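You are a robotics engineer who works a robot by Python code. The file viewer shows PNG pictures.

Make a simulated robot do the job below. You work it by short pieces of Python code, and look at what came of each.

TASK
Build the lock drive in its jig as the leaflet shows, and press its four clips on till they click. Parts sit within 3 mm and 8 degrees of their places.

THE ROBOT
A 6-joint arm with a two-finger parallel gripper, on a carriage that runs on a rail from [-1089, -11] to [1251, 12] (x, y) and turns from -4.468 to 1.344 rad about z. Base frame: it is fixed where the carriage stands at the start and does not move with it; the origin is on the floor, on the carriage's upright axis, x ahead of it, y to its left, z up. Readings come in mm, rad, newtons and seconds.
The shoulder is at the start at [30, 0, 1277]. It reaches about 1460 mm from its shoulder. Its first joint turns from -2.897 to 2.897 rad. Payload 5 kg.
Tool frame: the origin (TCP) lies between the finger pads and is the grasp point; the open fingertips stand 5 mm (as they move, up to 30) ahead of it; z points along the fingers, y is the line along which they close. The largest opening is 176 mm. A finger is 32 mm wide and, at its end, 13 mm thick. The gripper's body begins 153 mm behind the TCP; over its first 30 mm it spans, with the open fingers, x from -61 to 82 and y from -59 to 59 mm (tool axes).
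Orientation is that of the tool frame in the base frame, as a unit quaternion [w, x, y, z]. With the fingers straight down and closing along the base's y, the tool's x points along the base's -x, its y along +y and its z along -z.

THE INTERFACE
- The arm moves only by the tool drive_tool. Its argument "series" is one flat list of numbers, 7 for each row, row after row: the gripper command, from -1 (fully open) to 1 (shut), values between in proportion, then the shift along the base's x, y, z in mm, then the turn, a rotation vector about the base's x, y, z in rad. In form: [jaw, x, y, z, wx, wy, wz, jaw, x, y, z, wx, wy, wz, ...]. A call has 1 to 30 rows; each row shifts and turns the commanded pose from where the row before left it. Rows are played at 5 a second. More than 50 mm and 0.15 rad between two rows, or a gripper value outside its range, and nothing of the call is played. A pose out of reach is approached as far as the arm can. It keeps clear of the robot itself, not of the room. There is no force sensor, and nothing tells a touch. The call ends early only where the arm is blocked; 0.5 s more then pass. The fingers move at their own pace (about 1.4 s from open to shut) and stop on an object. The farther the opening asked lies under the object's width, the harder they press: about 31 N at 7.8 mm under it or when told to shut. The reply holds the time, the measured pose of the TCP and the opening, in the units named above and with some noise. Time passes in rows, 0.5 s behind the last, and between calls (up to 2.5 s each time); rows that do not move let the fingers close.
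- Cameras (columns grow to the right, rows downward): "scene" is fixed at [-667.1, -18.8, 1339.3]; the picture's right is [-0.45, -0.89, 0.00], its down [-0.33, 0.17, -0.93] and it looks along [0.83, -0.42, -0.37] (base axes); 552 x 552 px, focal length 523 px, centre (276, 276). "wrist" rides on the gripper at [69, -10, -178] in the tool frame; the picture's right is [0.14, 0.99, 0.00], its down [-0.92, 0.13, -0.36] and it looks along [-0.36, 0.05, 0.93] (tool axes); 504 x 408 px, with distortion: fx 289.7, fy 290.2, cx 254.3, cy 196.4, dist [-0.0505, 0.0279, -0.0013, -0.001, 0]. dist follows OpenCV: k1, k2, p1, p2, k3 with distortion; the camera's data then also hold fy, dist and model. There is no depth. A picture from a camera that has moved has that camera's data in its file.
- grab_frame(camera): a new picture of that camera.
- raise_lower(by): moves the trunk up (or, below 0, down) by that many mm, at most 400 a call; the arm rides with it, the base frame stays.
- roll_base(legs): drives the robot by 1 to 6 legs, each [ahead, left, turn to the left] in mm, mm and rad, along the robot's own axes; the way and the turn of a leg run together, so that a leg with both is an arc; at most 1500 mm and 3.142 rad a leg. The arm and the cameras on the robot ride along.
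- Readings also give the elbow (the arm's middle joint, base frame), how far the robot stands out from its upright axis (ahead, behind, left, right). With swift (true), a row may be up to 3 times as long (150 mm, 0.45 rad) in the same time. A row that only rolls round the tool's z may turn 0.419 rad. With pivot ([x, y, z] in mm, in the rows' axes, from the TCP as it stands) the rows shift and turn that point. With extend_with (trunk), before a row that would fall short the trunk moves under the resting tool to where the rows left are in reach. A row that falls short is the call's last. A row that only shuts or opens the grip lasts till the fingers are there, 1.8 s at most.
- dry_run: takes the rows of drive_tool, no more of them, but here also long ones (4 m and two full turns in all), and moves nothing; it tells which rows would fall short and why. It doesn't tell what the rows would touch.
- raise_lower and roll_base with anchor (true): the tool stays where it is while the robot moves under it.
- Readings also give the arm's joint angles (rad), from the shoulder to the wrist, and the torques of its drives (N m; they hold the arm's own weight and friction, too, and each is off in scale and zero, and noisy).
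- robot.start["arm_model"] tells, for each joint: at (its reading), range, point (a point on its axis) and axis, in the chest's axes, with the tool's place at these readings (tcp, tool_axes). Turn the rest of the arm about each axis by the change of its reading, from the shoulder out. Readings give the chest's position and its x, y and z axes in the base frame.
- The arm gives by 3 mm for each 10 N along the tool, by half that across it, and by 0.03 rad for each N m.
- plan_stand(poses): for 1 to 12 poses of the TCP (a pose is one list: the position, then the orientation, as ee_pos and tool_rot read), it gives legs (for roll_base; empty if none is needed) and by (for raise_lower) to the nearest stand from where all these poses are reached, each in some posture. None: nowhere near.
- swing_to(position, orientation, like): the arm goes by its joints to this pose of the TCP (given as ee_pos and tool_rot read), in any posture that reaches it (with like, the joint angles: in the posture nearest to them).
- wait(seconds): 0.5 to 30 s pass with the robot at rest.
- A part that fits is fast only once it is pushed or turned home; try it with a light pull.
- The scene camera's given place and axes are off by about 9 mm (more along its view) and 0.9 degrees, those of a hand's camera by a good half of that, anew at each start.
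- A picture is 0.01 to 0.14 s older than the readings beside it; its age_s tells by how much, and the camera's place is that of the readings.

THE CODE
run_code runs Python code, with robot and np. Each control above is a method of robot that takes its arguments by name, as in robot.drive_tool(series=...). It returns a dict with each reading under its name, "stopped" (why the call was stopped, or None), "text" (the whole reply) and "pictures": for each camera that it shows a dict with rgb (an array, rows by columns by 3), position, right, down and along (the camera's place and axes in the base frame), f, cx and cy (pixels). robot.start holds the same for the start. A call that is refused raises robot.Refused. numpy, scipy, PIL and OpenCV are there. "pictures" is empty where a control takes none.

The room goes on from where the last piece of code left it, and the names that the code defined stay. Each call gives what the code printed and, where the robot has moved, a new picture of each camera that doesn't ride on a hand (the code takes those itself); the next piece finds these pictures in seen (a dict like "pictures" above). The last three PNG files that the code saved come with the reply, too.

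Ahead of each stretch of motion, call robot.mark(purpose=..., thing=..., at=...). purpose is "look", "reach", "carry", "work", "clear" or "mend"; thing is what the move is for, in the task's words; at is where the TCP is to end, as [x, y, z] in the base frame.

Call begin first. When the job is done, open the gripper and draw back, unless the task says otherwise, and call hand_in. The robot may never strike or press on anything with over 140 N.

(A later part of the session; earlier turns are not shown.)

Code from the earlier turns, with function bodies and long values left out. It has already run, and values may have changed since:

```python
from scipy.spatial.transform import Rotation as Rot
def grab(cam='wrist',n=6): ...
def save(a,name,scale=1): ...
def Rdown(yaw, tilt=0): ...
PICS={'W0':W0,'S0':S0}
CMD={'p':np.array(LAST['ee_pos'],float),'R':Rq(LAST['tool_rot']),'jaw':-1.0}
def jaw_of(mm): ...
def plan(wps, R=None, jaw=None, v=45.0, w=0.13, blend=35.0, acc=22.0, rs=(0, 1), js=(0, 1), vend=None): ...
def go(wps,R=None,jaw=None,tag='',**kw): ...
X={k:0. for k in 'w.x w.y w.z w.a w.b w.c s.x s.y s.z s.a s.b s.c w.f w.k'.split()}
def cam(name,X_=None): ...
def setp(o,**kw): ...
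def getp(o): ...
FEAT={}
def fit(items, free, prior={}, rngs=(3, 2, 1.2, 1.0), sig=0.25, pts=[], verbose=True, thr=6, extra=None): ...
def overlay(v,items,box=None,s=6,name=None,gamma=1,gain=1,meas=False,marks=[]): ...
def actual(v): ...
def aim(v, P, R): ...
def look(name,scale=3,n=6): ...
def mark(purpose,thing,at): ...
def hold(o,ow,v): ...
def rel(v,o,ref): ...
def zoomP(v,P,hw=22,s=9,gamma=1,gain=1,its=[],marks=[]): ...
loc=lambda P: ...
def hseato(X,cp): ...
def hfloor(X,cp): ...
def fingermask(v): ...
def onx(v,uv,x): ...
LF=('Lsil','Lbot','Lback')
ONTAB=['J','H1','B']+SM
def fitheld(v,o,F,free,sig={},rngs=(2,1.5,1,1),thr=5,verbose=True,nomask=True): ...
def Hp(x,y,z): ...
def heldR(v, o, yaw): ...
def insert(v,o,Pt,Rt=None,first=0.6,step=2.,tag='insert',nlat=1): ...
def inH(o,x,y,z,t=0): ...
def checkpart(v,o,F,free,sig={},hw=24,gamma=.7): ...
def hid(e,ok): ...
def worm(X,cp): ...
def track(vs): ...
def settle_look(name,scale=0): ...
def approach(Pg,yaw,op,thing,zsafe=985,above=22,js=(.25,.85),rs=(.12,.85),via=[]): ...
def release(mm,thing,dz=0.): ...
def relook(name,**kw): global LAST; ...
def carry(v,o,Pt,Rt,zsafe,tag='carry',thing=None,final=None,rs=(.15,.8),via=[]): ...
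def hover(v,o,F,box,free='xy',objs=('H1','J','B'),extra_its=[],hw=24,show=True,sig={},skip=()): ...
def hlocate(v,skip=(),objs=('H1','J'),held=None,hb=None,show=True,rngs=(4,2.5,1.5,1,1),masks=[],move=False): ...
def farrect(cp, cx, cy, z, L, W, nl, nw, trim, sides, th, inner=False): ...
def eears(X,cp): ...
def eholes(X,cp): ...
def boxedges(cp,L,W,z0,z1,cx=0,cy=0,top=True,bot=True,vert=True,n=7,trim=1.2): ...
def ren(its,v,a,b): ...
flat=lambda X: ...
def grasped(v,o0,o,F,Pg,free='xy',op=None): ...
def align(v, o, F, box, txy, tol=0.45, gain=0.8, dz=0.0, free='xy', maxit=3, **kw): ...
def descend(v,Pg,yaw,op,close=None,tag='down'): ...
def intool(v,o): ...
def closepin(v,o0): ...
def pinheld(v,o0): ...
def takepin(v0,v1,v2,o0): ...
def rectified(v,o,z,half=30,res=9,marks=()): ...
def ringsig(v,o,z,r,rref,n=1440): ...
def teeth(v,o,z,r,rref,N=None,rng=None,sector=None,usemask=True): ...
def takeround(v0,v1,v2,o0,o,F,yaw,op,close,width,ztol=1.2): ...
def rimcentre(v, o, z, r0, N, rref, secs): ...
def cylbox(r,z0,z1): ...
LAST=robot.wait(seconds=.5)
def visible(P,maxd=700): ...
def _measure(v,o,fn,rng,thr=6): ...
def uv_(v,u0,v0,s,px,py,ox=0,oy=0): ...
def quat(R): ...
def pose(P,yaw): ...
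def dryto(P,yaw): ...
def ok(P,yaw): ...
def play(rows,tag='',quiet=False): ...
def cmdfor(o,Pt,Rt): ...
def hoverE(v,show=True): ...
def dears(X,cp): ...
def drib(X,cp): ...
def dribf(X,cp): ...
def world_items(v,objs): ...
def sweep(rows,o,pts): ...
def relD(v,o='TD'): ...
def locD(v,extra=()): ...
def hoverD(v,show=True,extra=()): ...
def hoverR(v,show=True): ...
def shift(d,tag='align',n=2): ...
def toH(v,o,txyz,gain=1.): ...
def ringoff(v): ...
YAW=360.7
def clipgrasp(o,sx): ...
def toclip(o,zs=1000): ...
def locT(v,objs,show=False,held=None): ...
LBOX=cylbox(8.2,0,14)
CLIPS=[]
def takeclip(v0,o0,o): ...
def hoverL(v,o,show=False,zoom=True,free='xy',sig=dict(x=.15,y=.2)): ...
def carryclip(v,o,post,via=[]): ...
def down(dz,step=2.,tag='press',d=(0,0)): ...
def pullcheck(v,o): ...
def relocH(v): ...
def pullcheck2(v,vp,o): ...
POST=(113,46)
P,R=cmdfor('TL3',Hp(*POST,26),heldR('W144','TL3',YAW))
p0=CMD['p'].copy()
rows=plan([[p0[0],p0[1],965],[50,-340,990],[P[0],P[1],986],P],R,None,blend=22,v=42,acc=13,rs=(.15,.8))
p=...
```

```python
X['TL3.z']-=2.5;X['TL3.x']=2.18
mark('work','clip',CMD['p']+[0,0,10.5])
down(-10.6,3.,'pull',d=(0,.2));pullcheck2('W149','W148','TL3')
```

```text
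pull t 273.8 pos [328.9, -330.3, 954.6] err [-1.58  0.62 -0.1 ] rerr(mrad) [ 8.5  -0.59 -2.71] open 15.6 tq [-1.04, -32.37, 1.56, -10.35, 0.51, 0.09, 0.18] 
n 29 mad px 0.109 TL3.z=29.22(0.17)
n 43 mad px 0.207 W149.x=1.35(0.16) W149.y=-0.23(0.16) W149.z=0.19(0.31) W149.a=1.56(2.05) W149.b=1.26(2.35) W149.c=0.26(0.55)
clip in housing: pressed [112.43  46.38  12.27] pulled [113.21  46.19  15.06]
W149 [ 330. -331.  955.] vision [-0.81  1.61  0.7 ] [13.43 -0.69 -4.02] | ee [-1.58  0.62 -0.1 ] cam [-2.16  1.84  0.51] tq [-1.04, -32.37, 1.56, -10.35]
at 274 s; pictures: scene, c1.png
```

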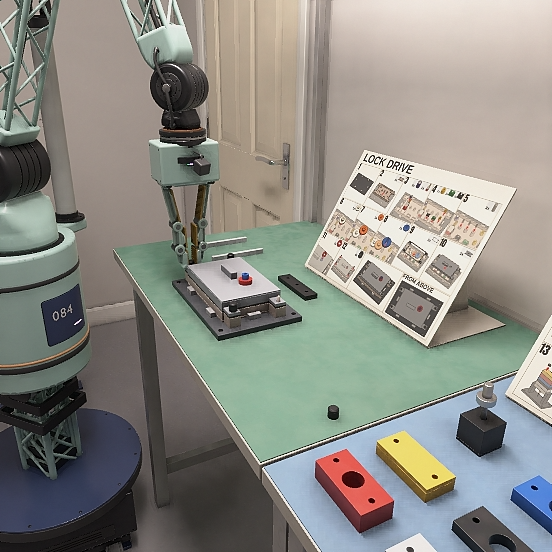

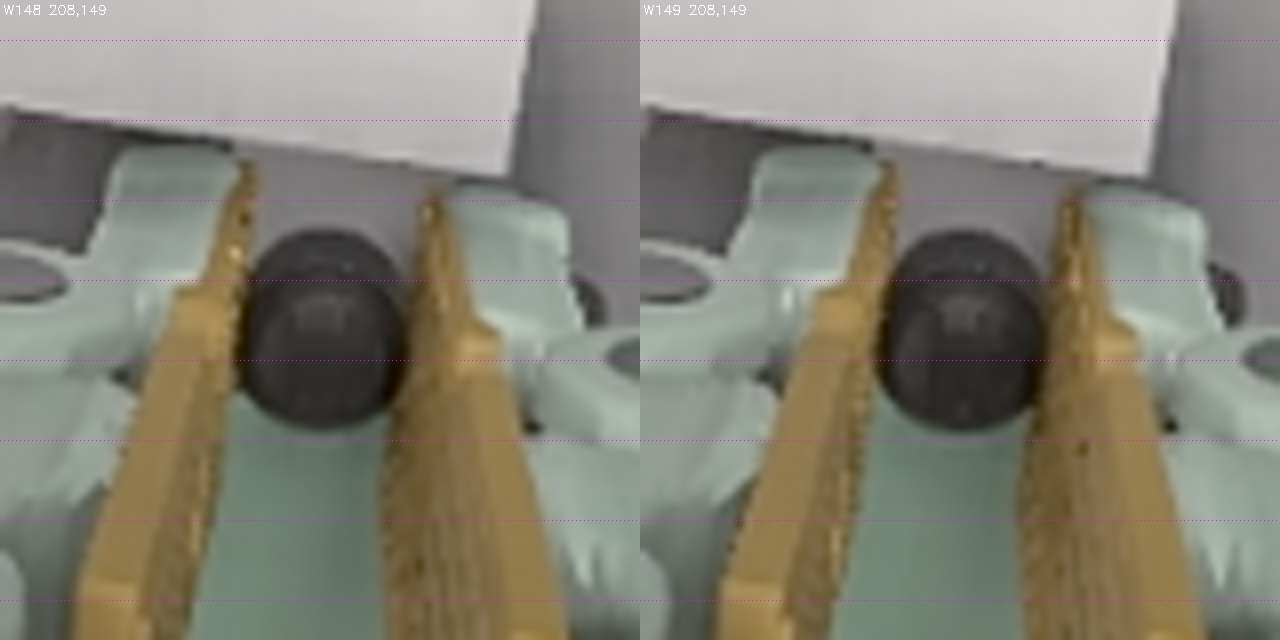

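```python
play([[CMD['jaw'],-.6,-.55,0,0,0,0]],'pull')
pullcheck2('W150','W148','TL3')
```

```text
pull t 274.3 pos [329.3, -330.3, 955.1] err [-0.58  1.17  0.4 ] rerr(mrad) [10.5  -0.57 -2.71] open 15.6 tq [-1.09, -33.48, 2.01, -12.44, 0.34, -0.35, 0.19] 
n 27 mad px 0.154 TL3.z=29.32(0.17)
n 45 mad px 0.124 W150.x=0.37(0.16) W150.y=-0.58(0.15) W150.z=1.42(0.31) W150.a=1.89(1.99) W150.b=0.12(2.29) W150.c=0.38(0.59)
clip in housing: pressed [112.43  46.38  12.17] pulled [113.2   45.71  14.86]
W150 [ 330. -331.  955.] vision [-0.29  1.65  0.61] [13.93 -2.94 -5.06] | ee [-0.58  1.17  0.4 ] cam [-0.65  2.23 -0.81] tq [-1.09, -33.48, 2.01, -12.44]
at 274 s; pictures: scene, c1.png
```

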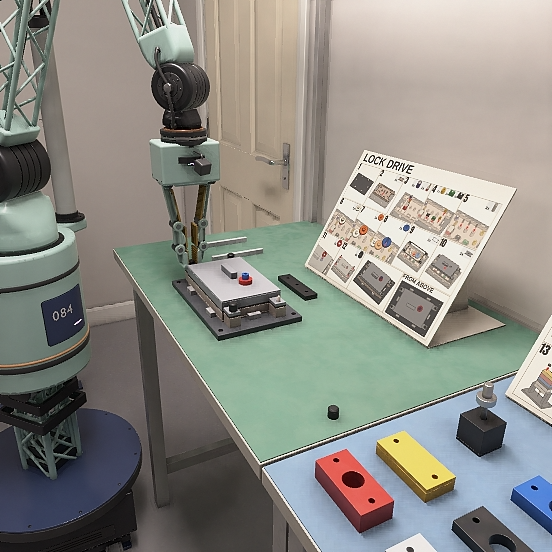

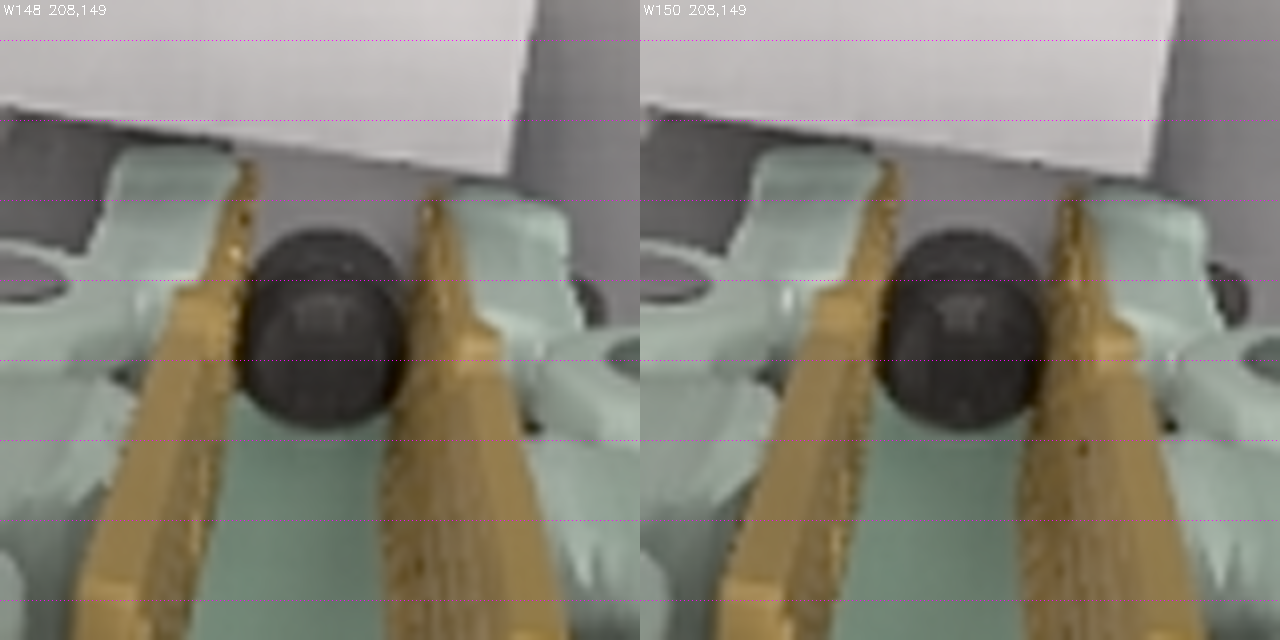

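```python
mark('work','clip',CMD['p']-[0,0,3])
down(3.0,1.5,'set down')
release(25,'clip')
look('W151',0);inH('K_3',113,46,11);CLIPS.append(('K_3',LBOX))
kp=getp('H1');it=relocH('W151')
FEAT['Lback']
it3=[('W151',k,f) for k in('K_2','K_3') for f in LF+('Ltop',)]
fit(it3,['K_2.x','K_2.y','K_3.x','K_3.y'],{},rngs=(1.5,1,1),thr=3)
overlay('W151',it+it3,box=(0,504,0,408),s=3,name='o1.png')
Pg=clipgrasp('L4',-1)
BIAS=np.array([-.3,.5,1.]);RBIAS=np.array([7.,-1.5,-3])
toclip('L4',zs=1000)
look('W152',2);it=locT('W152',[k for k in ONTAB if k!='H1']);print(actual('W152')[0]-Pg);track(['W152'])
```

```text
set down t 275.1 pos [328.3, -331.5, 951.2] err [-1.58 -0.03 -0.5 ] rerr(mrad) [ 8.48  1.42 -0.72] open 15.6 tq [-0.95, -33.51, 1.83, -12.39, -0.01, -0.06, 0.61] 
release t 275.8 pos [327.9, -329.9, 952.3] err [-1.98  1.57  0.6 ] rerr(mrad) [10.5  -0.56 -0.71] open 24.6 tq [-0.27, -31.19, 1.86, -11.53, 0.47, -0.14, 0.26] 
n 40 mad px 0.152 W151.x=1.77(0.16) W151.y=-0.31(0.17) W151.z=1.70(0.33) W151.a=1.13(2.21) W151.b=0.49(2.38) W151.c=0.04(0.57)
n 106 mad px 0.160 W151.x=1.90(0.13) W151.y=-0.32(0.14) W151.z=1.43(0.22) W151.a=0.75(1.64) W151.b=1.50(1.67) W151.c=-0.30(0.51) D1.x=214.62(0.09) D1.y=-376.93(0.12) D1.t=180.57(0.05) H1.x=215.04(0.50) H1.y=-377.24(0.50) H1.t=0.93(0.30)
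n 102 mad px 0.109 K_2.x=328.62(0.04) K_2.y=-421.91(0.05) K_3.x=327.31(0.06) K_3.y=-329.79(0.04)
above clip t 279.6 pos [-189.4, -362.5, 931.3] err [-2.49  0.69  0.03] rerr(mrad) [ 7.   -1.49  0.78] open 27.6 tq [-0.84, -67.83, 2.13, -20.39, 0.3, -0.04, 0.35] 
n 34 mad px 0.169 W152.x=0.44(0.33) W152.y=-1.34(0.14) W152.z=0.16(0.79) W152.a=-0.46(2.90) W152.b=-0.64(2.93) W152.c=-0.04(2.99)
n 34 mad px 0.169 W152.x=0.44(0.33) W152.y=-1.34(0.14) W152.z=0.16(0.79) W152.a=-0.46(2.90) W152.b=-0.64(2.93) W152.c=-0.04(2.99)
[-1.86  1.65 19.01]
W152 [-187. -363.  931.] vision [-2.16  2.15  0.01] [ 7.97 -0.72 -0.38] | ee [-2.49  0.69  0.03] cam [-2.59  3.48 -0.15] tq [-0.84, -67.83, 2.13, -20.39]
at 280 s; pictures: scene, o1.png, W152.png
```

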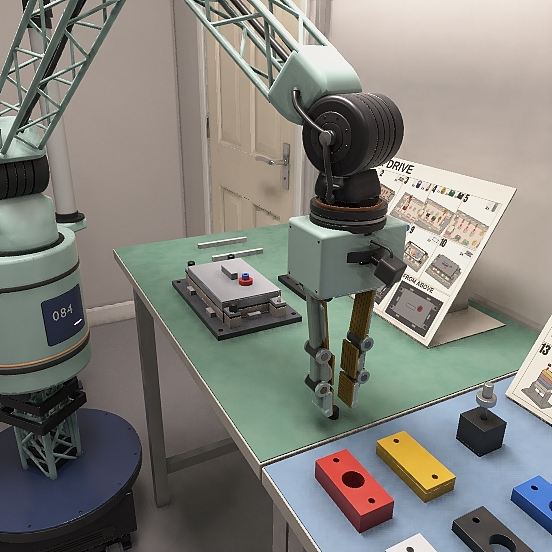

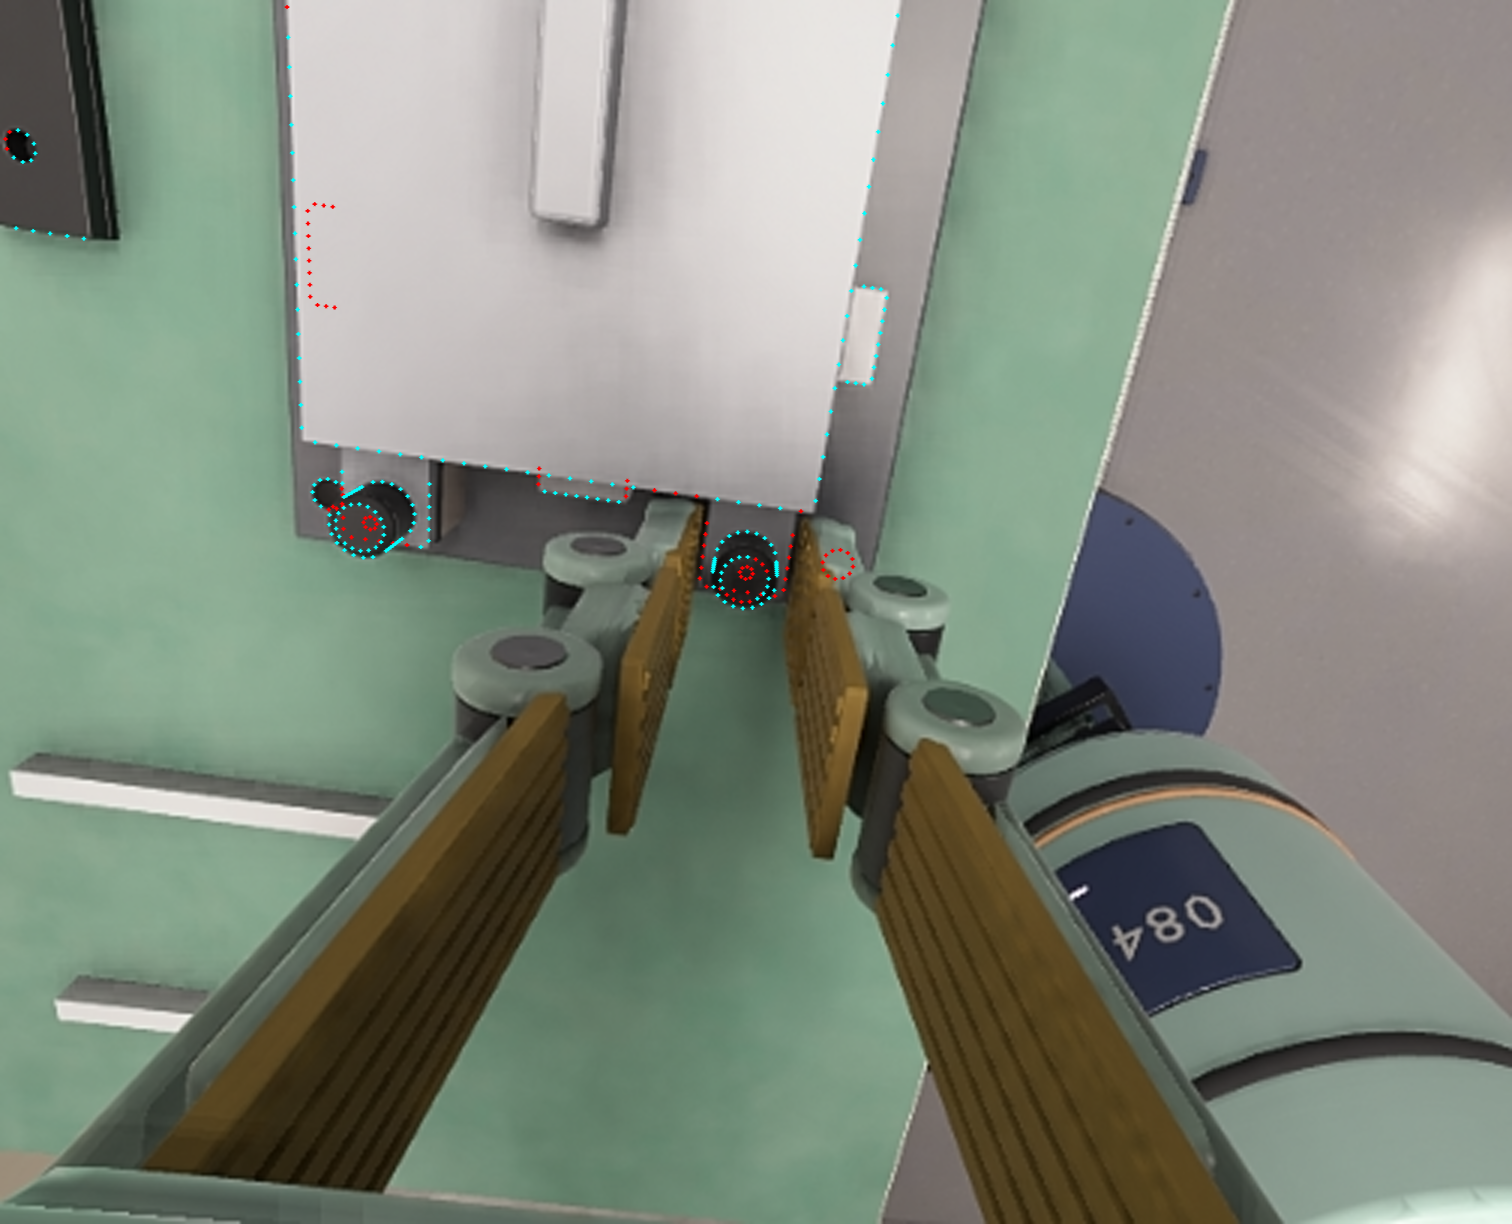

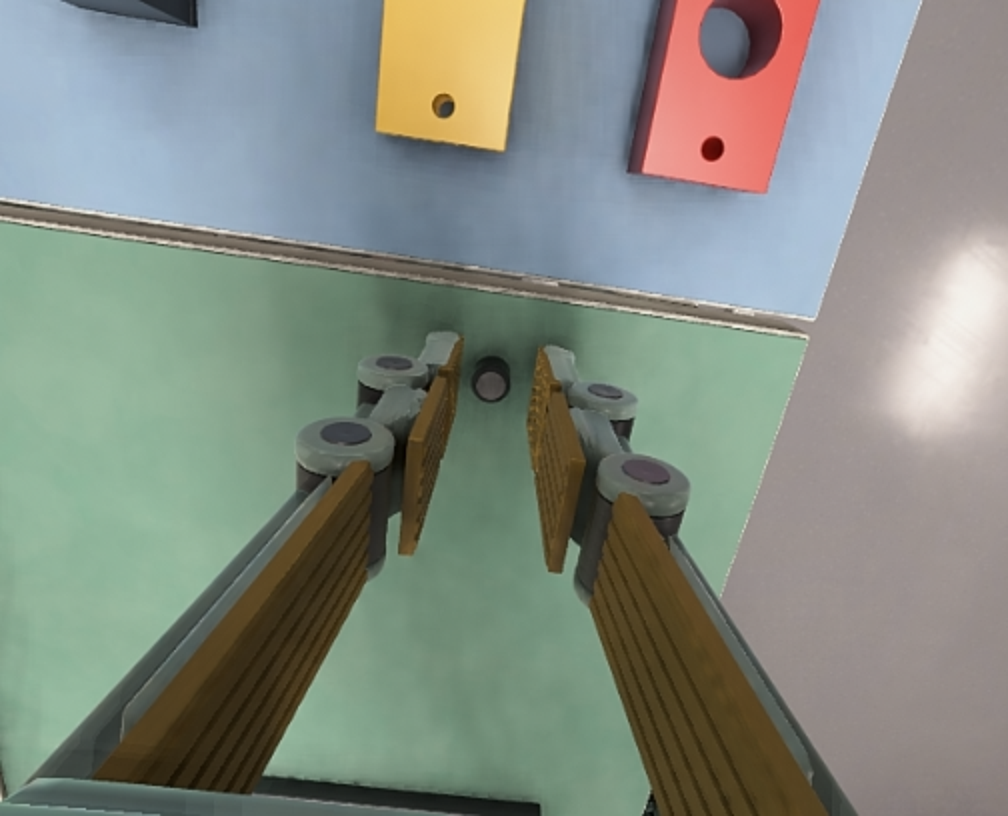

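```python
setp('H1',x=214.9,y=-377.25,t=.7);inH('K_1',-113,46,11.)
RG=Rdown(YAW);P,R=aim('W152',Pg,RG);R=Rot.from_rotvec(.5*(R*CMD['R'].inv()).as_rotvec())*CMD['R'];dP=P-CMD['p'];P=CMD['p']+dP*[.75,.6,1];print(P-CMD['p'])
mark('reach','clip',Pg)
go([P+[0,0,9],P+[0,0,.3]],R,jaw_of(25),'down',v=12,acc=6,rs=(0,.6),js=(0,.7),blend=6)
look('W153',0);locT('W153',['J','B','L4']);e=actual('W153')[0]-Pg;print(e);track(['W153'])
p=intool('W153','L4');print(p)
d=cam('W153')['Rt']@np.array([0,(p[1]+.12)*.9,0]);dz=-e[2]*.8 if abs(e[2])>1.2 else 0
play([[jaw_of(19.5),d[0],d[1],dz,0,0,0],[jaw_of(19.5),0,0,0,0,0,0],[jaw_of(3),0,0,0,0,0,0]],'grip')
look('W154',0);locT('W154',['J','B','L4']);print(actual('W154')[0]-Pg);ONTAB.remove('L4')
hold('TL4','L4','W154');print(getp('TL4'));X['TL4.y']=-.1
a=fitheld('W154','TL4',('Lbot','Lback','Ltop'),'xy',thr=3);save(a,'c2.png')
assert abs(LAST['opening']-15.6)<1.5
POST=(-113,-46)
BIAS=np.array([-.9,.5,1.2]);RBIAS=np.array([8.,-1,-3])
P,R=cmdfor('TL4',Hp(*POST,25.5),heldR('W154','TL4',YAW));p0=CMD['p'].copy()
rows=plan([[p0[0],p0[1],960],[P[0],P[1],984],P],R,None,blend=20,v=42,acc=13,rs=(.15,.8));print((np.cumsum(rows[:,1:4],0)+CMD['p']).round())
mark('carry','clip',P-[0,0,15]);play(rows,'carry');robot.wait(seconds=.5)
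p=hoverL('W155','TL4',True)
```

```text
[  1.39  -0.99 -19.01]
down t 281.3 pos [-187.4, -362.7, 911.7] err [-1.88  1.48 -0.86] rerr(mrad) [ 7.49 -1.11  2.09] open 24.6 tq [-0.81, -67.9, 1.91, -20.51, 0.27, -0.04, 0.3] 
n 33 mad px 0.149 W153.x=0.56(0.35) W153.y=-0.92(0.11) W153.z=0.58(0.83) W153.a=0.02(2.95) W153.b=-0.17(2.96) W153.c=-0.02(2.99)
n 33 mad px 0.149 W153.x=0.56(0.35) W153.y=-0.92(0.11) W153.z=0.58(0.83) W153.a=0.02(2.95) W153.b=-0.17(2.96) W153.c=-0.02(2.99)
[ 0.12 -0.62  1.02]
W153 [-186. -364.  913.] vision [-1.58  0.87  0.73] [ 9.33 -1.22  0.23] | ee [-1.88  1.48 -0.86] cam [-2.14  1.8   0.15] tq [-0.81, -67.9, 1.91, -20.51]
[-3.39  0.51 33.65]
grip t 282.4 pos [-186.5, -361.6, 911.9] err [-0.97  2.02 -0.66] rerr(mrad) [ 7.49 -1.11  2.09] open 15.6 tq [-0.74, -67.73, 1.77, -20.23, 0.38, 0.02, 0.28] 
n 9 mad px 0.065 W154.x=-0.31(0.42) W154.y=-2.27(0.22) W154.z=-0.39(1.00) W154.a=-0.32(2.98) W154.b=-0.02(2.97) W154.c=-0.04(2.99)
n 9 mad px 0.065 W154.x=-0.31(0.42) W154.y=-2.27(0.22) W154.z=-0.39(1.00) W154.a=-0.32(2.98) W154.b=-0.02(2.97) W154.c=-0.04(2.99)
[0.67 0.05 0.83]
{'x': np.float64(-2.85), 'y': np.float64(-0.13), 'z': np.float64(33.45), 'a': np.float64(0.07), 'b': np.float64(0.02), 't': np.float64(179.15)}
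n 32 mad px 0.240 TL4.x=-3.04(0.06) TL4.y=0.02(0.06)
[[-186. -364.  920.]
 [-186. -364.  939.]
 [-169. -367.  961.]
 [-132. -375.  965.]
 [ -94. -383.  968.]
 [ -57. -391.  971.]
 [ -19. -399.  974.]
 [  18. -408.  977.]
 [  56. -416.  980.]
 [  86. -422.  983.]
 [ 100. -425.  976.]
 [ 100. -425.  969.]]
carry t 285.3 pos [99.9, -421.9, 968.7] err [-0.44  3.32 -0.18] rerr(mrad) [ 6.74 -3.42  0.79] open 15.6 tq [-0.66, -48.11, 1.55, -17.04, 0.48, 0.13, 0.25] 
n 33 mad px 0.244 TL4.x=-3.02(0.07) TL4.y=-0.00(0.06)
n 65 mad px 0.116 W155.x=1.15(0.12) W155.y=-0.02(0.19) W155.z=-0.69(0.16) W155.a=0.52(1.46) W155.b=0.57(1.29) W155.c=-0.36(0.58)
n 134 mad px 0.138 W155.x=1.11(0.06) W155.y=-0.06(0.11) W155.z=-0.87(0.11) W155.a=0.39(0.83) W155.b=0.26(0.68) W155.c=-0.29(0.50)
in housing [-112.45  -43.53   24.99] [-0.04  0.04 -0.75]
W155 [ 100. -425.  969.] vision [-0.33  3.01  0.69] [ 7.38 -0.33 -1.23] | ee [-0.44  3.32 -0.18] cam [-1.44  3.07  1.57] tq [-0.66, -48.11, 1.55, -17.04]
at 286 s; pictures: scene, c2.png, o1.png, c1.png
```

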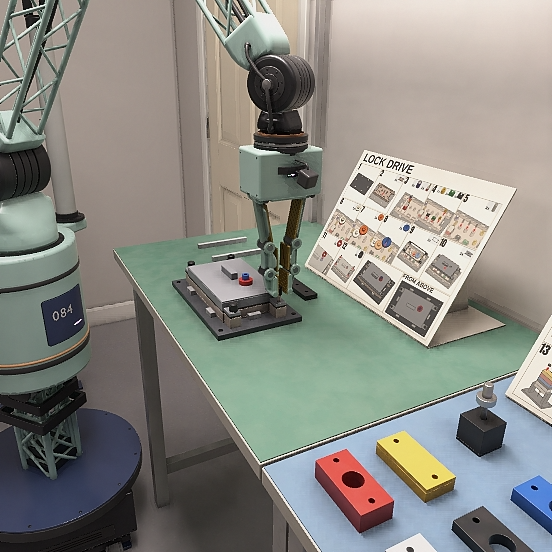

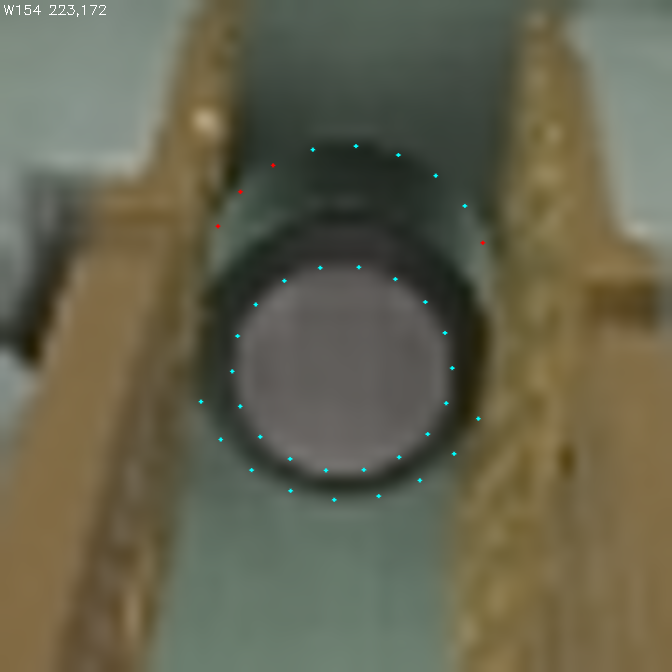

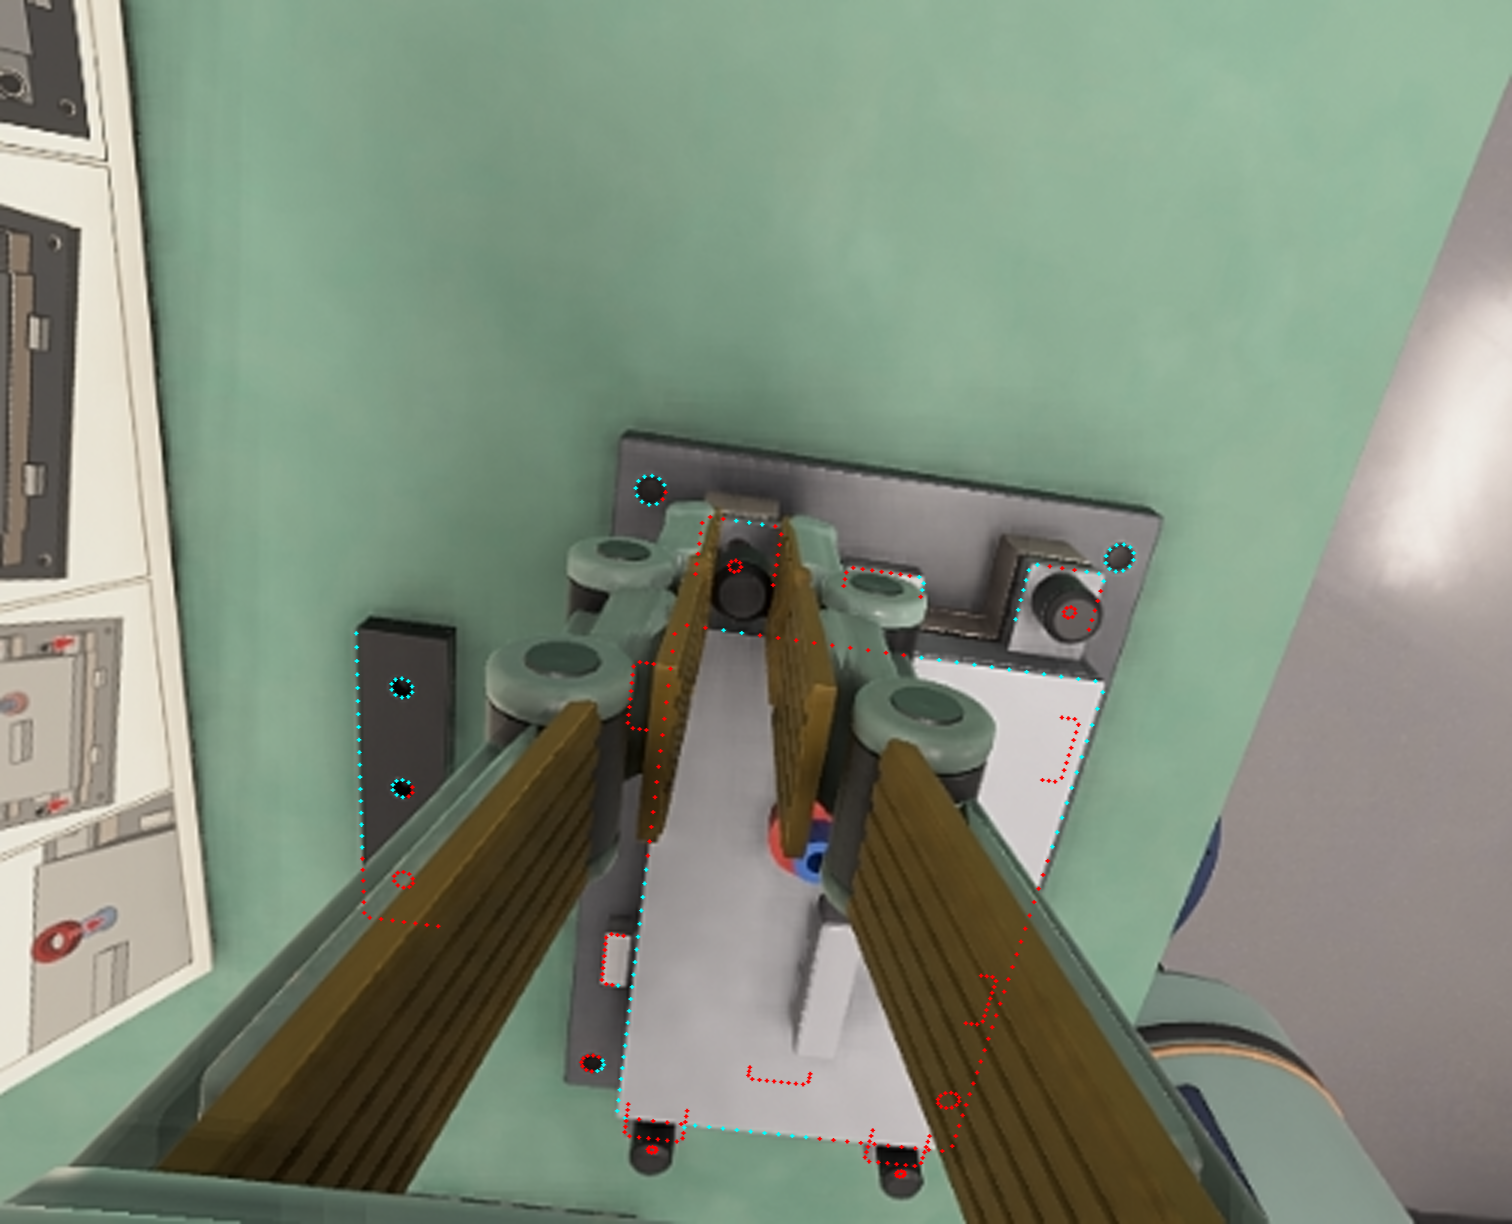

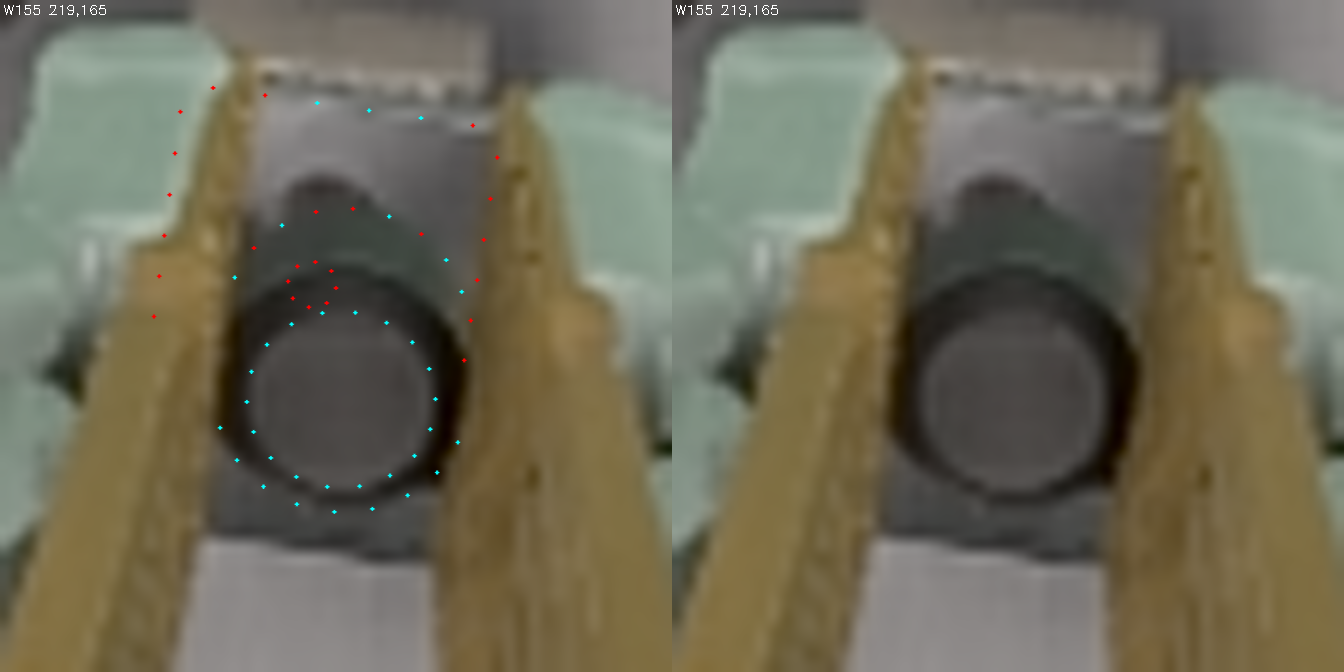

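```python
fit([('W155','K_1',f) for f in LF],['K_1.x','K_1.y'],{},rngs=(1.5,1,1),thr=3);e=rel('W155','K_1','H1')[0];print(e)
e=np.clip(e[:2]-[-113,46],-.8,.8)*.7
TG=np.array(POST)+e
shift(toH('W155','TL4',[*TG,23.],.75),n=2)
p=hoverL('W156','TL4');print(TG)
```

```text
n 34 mad px 0.106 K_1.x=101.13(0.06) K_1.y=-332.94(0.06)
[-113.22   45.7    11.  ]
align t 286.4 pos [99.2, -425.9, 966.5] err [-0.64  1.34 -0.39] rerr(mrad) [ 8.74 -3.41  0.79] open 15.6 tq [-0.84, -49.92, 1.81, -17.46, 0.32, 0.1, 0.25] 
n 35 mad px 0.233 TL4.x=-2.96(0.07) TL4.y=-0.04(0.06)
n 67 mad px 0.134 W156.x=0.69(0.10) W156.y=0.20(0.18) W156.z=0.49(0.15) W156.a=3.69(1.42) W156.b=-0.67(0.95) W156.c=-1.10(0.58)
n 137 mad px 0.160 W156.x=0.65(0.06) W156.y=0.39(0.11) W156.z=0.38(0.11) W156.a=2.05(0.84) W156.b=-0.39(0.64) W156.c=-1.44(0.51)
in housing [-112.59  -47.25   22.41] [ 0.17 -0.03 -0.74]
W156 [ 100. -427.  967.] vision [0.1  1.23 0.1 ] [11.02 -1.58 -0.93] | ee [-0.64  1.34 -0.39] cam [-0.55  0.84 -0.28] tq [-0.84, -49.92, 1.81, -17.46]
[-113.15  -46.21]
at 286 s; pictures: scene, c1.png
```

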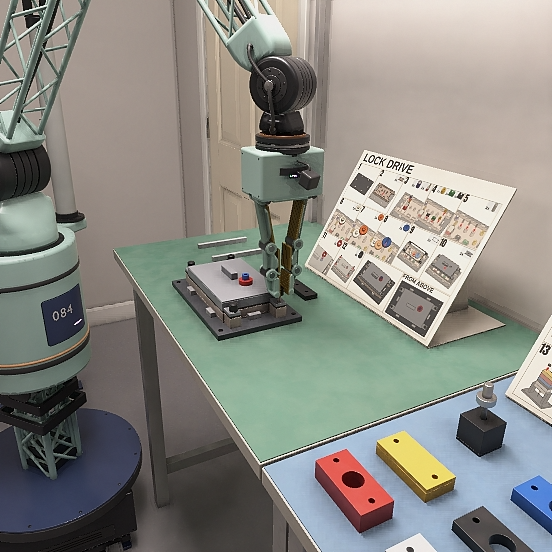

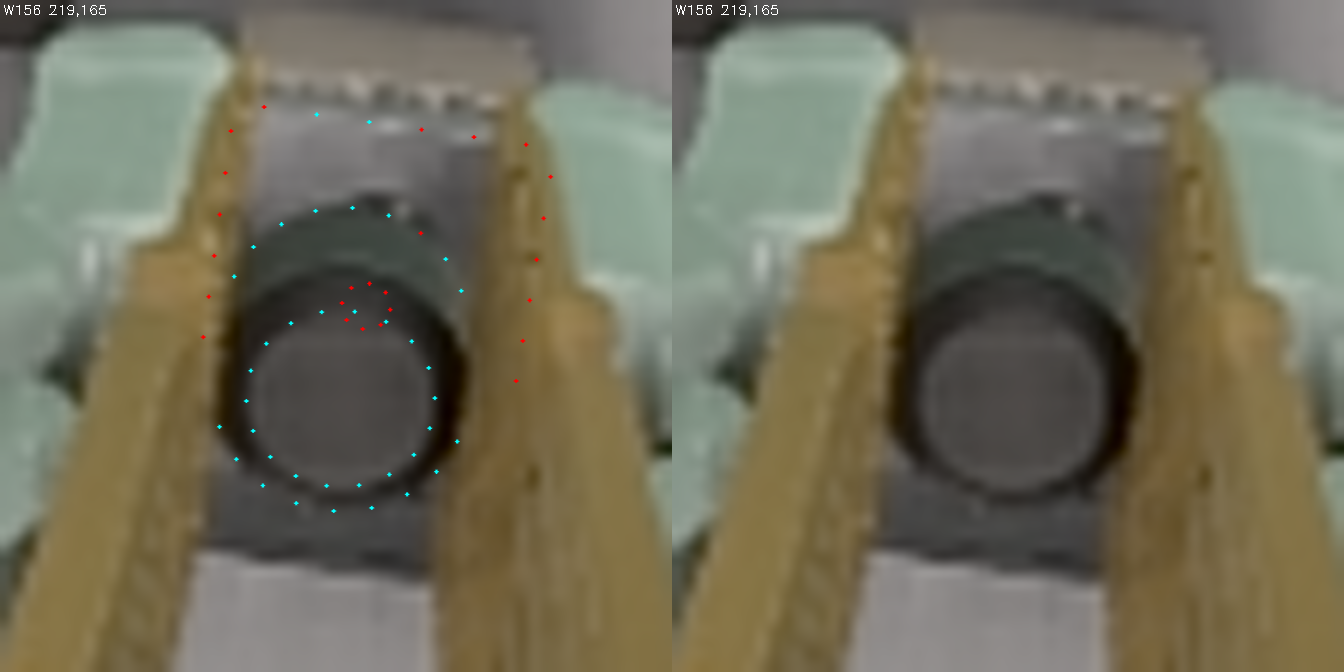

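```python
mark('work','clip',CMD['p']-[0,0,11]);j=CMD['jaw']
play([[j,-.4,.65,-.4,0,0,0],[j,0,0,-1.2,0,0,0]]+[[j,0,0,-2.1,0,0,0]]*3,'slide on')
p=hoverL('W157','TL4',zoom=False)
if p[2]<16.3:
    down(p[2]-10.7+8.5,2.,d=tuple(np.clip(TG-p[:2],-.6,.6)*.7));p=hoverL('W158','TL4')
```

```text
slide on t 287.7 pos [97.8, -427.7, 959.8] err [-1.64 -1.11  0.81] rerr(mrad) [ 8.74 -3.41  0.79] open 15.6 tq [-0.48, -50.34, 1.85, -17.21, 0.45, -0.34, 0.27] 
n 34 mad px 0.198 TL4.x=-2.99(0.06) TL4.y=-0.03(0.06)
n 63 mad px 0.161 W157.x=0.74(0.09) W157.y=0.15(0.17) W157.z=0.04(0.14) W157.a=1.57(1.41) W157.b=0.08(0.95) W157.c=0.11(0.61)
n 126 mad px 0.191 W157.x=0.68(0.06) W157.y=0.17(0.10) W157.z=0.11(0.11) W157.a=1.58(0.85) W157.b=0.33(0.69) W157.c=0.04(0.51)
in housing [-113.54  -46.83   15.04] [ 0.05 -0.01 -0.76]
W157 [  99. -427.  959.] vision [-0.48  1.04  0.64] [ 8.94 -1.25 -1.35] | ee [-1.64 -1.11  0.81] cam [-1.16  0.87  0.53] tq [-0.48, -50.34, 1.85, -17.21]
press t 289.3 pos [98.2, -424.5, 955.5] err [-1.51  1.67  9.36] rerr(mrad) [ 4.74 -3.44  0.79] open 15.6 tq [2.01, -34.34, 1.71, -12.41, -0.36, -1.76, 0.26] 
n 34 mad px 0.180 TL4.x=-3.01(0.06) TL4.y=-0.04(0.06)
n 58 mad px 0.148 W158.x=-0.39(0.10) W158.y=0.76(0.17) W158.z=-0.96(0.15) W158.a=1.96(1.39) W158.b=2.00(0.95) W158.c=2.18(0.62)
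n 117 mad px 0.172 W158.x=-0.37(0.06) W158.y=0.89(0.10) W158.z=-0.86(0.11) W158.a=1.10(0.86) W158.b=2.57(0.74) W158.c=2.21(0.52)
in housing [-113.18  -46.26   10.67] [-0.06 -0.06 -0.74]
W158 [ 100. -426.  946.] vision [-0.45  1.26  9.11] [ 7.02 -2.02 -0.96] | ee [-1.51  1.67  9.36] cam [-0.07  0.37  9.97] tq [2.01, -34.34, 1.71, -12.41]
at 289 s; pictures: scene, c1.png
```

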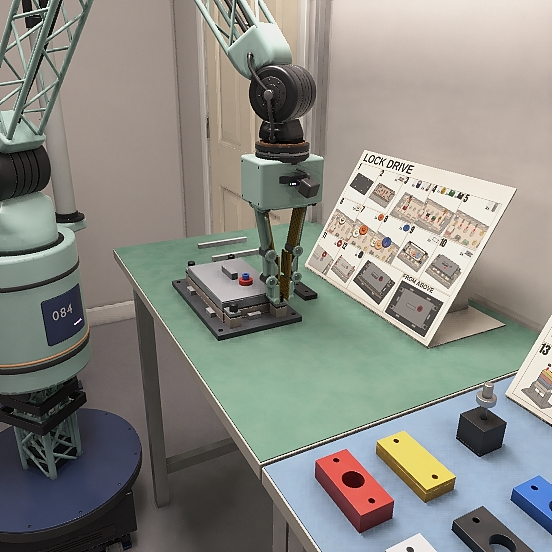

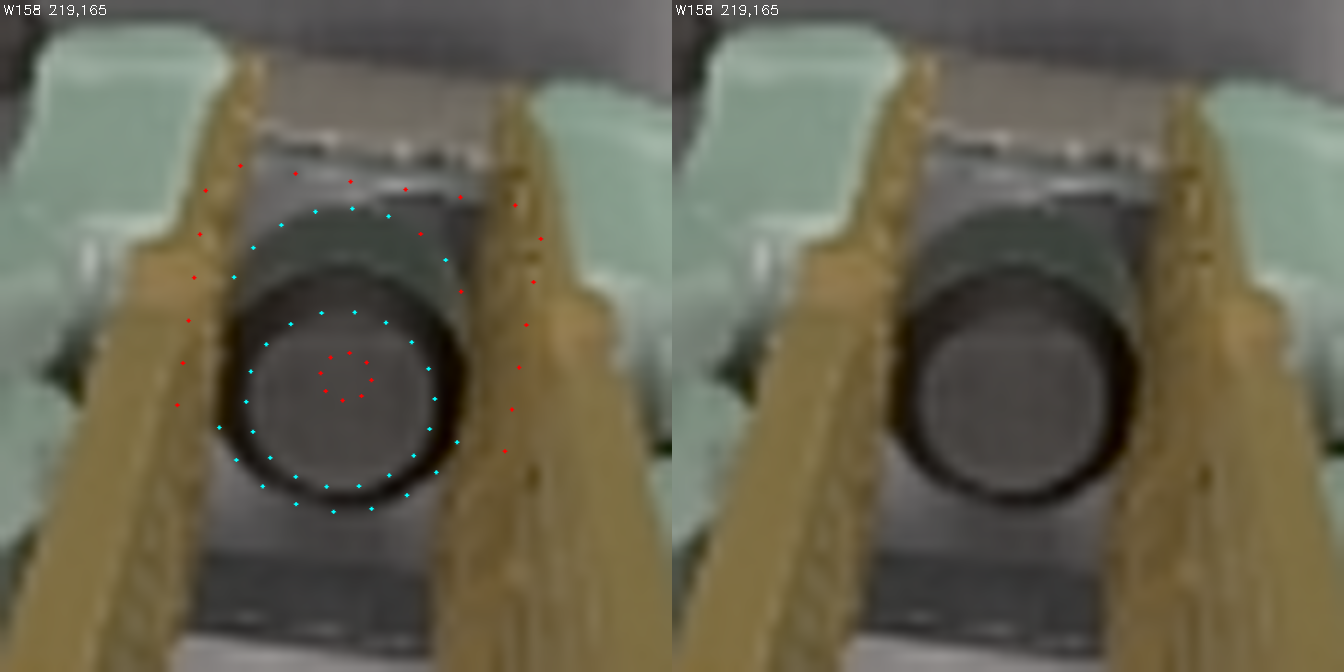

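```python
mark('work','clip',CMD['p']+[0,0,11.8])
down(-11.8,3.,'pull',d=(0,-.4));pullcheck2('W159','W158','TL4')
```

```text
pull t 290.5 pos [98.6, -425.2, 955.2] err [-1.11  1.37 -2.74] rerr(mrad) [ 6.74 -3.42  0.79] open 15.6 tq [0.79, -53.07, 1.6, -21.5, 0.08, -1.41, 0.23] 
n 35 mad px 0.203 TL4.z=33.07(0.15)
n 63 mad px 0.182 W159.x=0.52(0.09) W159.y=-0.59(0.17) W159.z=1.36(0.14) W159.a=1.53(1.40) W159.b=1.16(0.90) W159.c=-0.38(0.61)
clip in housing: pressed [-113.18  -46.26   11.06] pulled [-113.16  -46.28   12.35]
W159 [ 100. -427.  958.] vision [-0.41  1.62 -1.4 ] [ 8.   -1.5  -1.46] | ee [-1.11  1.37 -2.74] cam [-0.94  2.22 -2.76] tq [0.79, -53.07, 1.6, -21.5]
at 291 s; pictures: scene, c1.png
```

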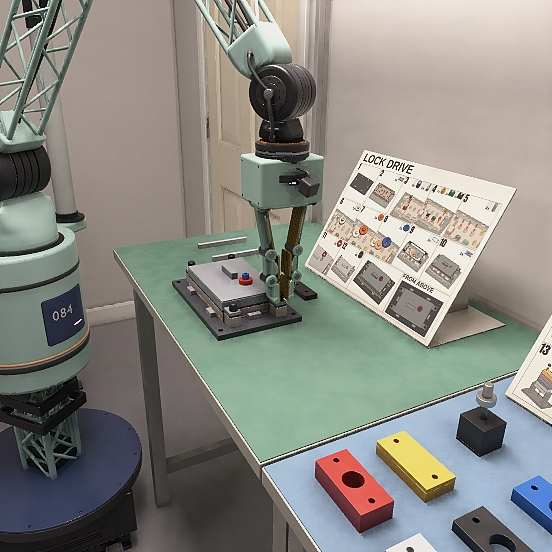

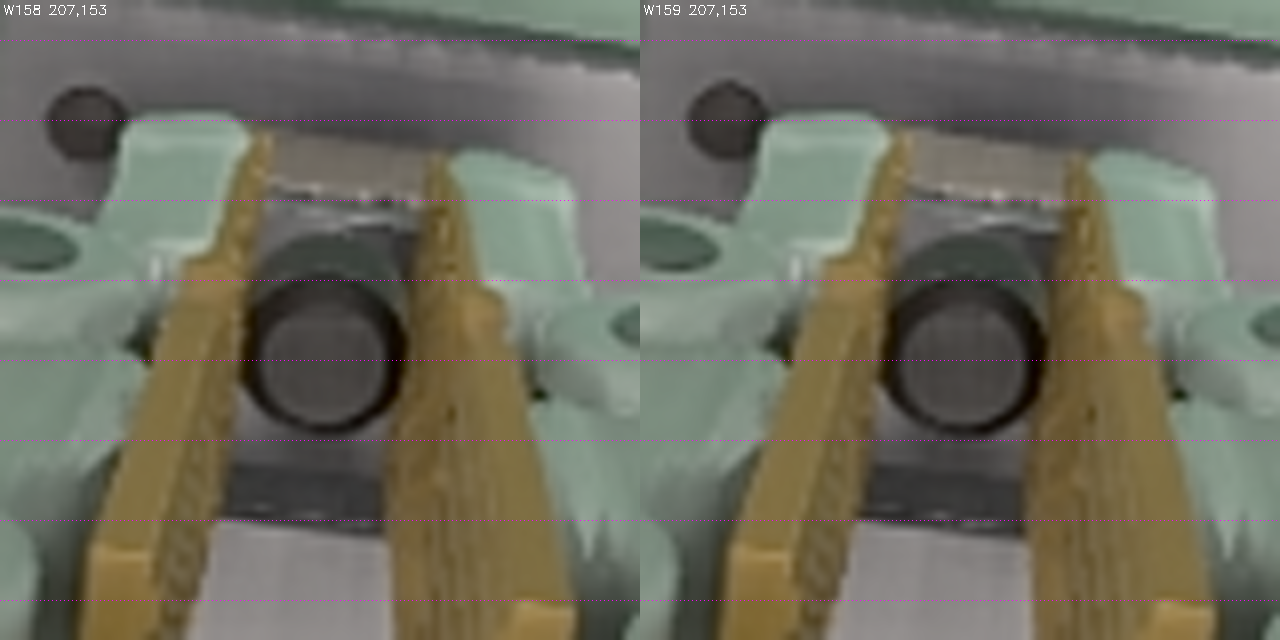

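```python
play([[CMD['jaw'],.85,.1,0,0,0,0]],'pull')
pullcheck2('W160','W158','TL4')
```

```text
pull t 290.9 pos [98.6, -425.1, 955.2] err [-1.96  1.37 -2.74] rerr(mrad) [ 4.74 -3.44 -1.21] open 15.6 tq [-0.44, -53.29, 1.83, -19.38, 0.12, -0.34, 0.21] 
n 35 mad px 0.178 TL4.z=33.01(0.15)
n 63 mad px 0.178 W160.x=0.39(0.09) W160.y=-0.56(0.17) W160.z=1.30(0.14) W160.a=1.73(1.39) W160.b=-0.38(0.92) W160.c=-0.34(0.60)
clip in housing: pressed [-113.18  -46.26   11.11] pulled [-113.18  -46.24   12.46]
W160 [ 101. -426.  958.] vision [-1.29  1.56 -1.34] [ 7.8  -1.95 -1.7 ] | ee [-1.96  1.37 -2.74] cam [-1.68  2.12 -2.64] tq [-0.44, -53.29, 1.83, -19.38]
at 291 s; pictures: scene, c1.png
```

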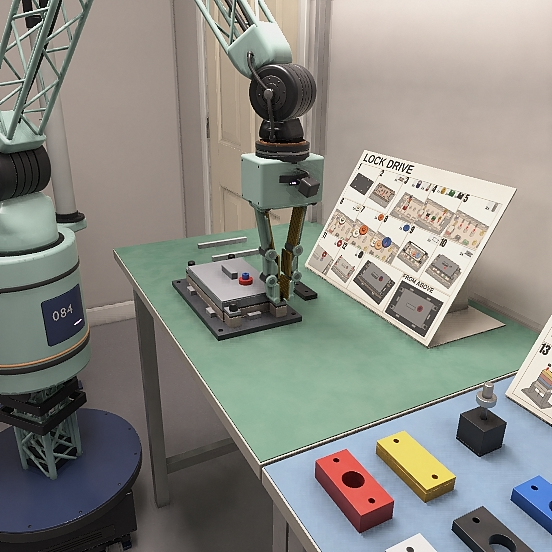

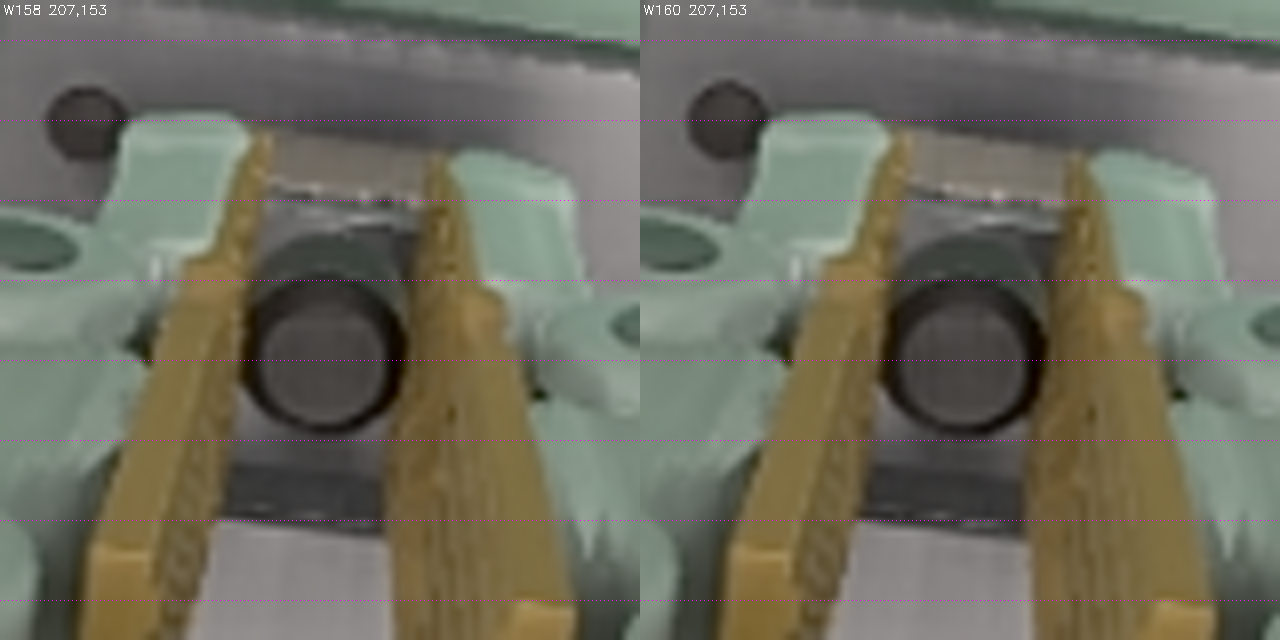

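```python
mark('work','clip',CMD['p']-[0,0,4])
down(4.2,2.1,'set down',d=(-.3,0))
release(26,'clip')
p0=CMD['p'].copy();Pe=np.array([195.,-385,1075])
mark('clear','lock drive',Pe)
go([p0+[0,0,55],Pe],None,-1.,'draw back',blend=28,v=40,acc=14,js=(.25,1))
robot.wait(seconds=1.)
look('W161',3);PICS['S5']=grab('scene',12)
save(zoomP('S5',Hp(0,0,10),75,8,gamma=.8),'a.png')
```

```text
set down t 291.6 pos [97.4, -425.0, 954.8] err [-2.86  1.47  1.06] rerr(mrad) [ 6.74 -3.42  0.79] open 15.6 tq [0.07, -50.37, 1.83, -16.65, -1.02, -1.33, 0.58] 
release t 292.3 pos [97.2, -424.9, 954.9] err [-3.06  1.57  1.16] rerr(mrad) [ 4.74 -3.44 -1.21] open 25.9 tq [-1.15, -49.92, 1.93, -16.47, 0.3, -0.12, 0.32] 
draw back t 294.2 pos [193.1, -383.1, 1075.6] err [-1.9  1.9  0.6] rerr(mrad) [4.66 6.56 0.76] open 176.0 tq [-1.37, -35.43, 2.18, -18.76, 0.32, -0.11, 0.4]
at 295 s; pictures: scene, W161.png, a.png
```

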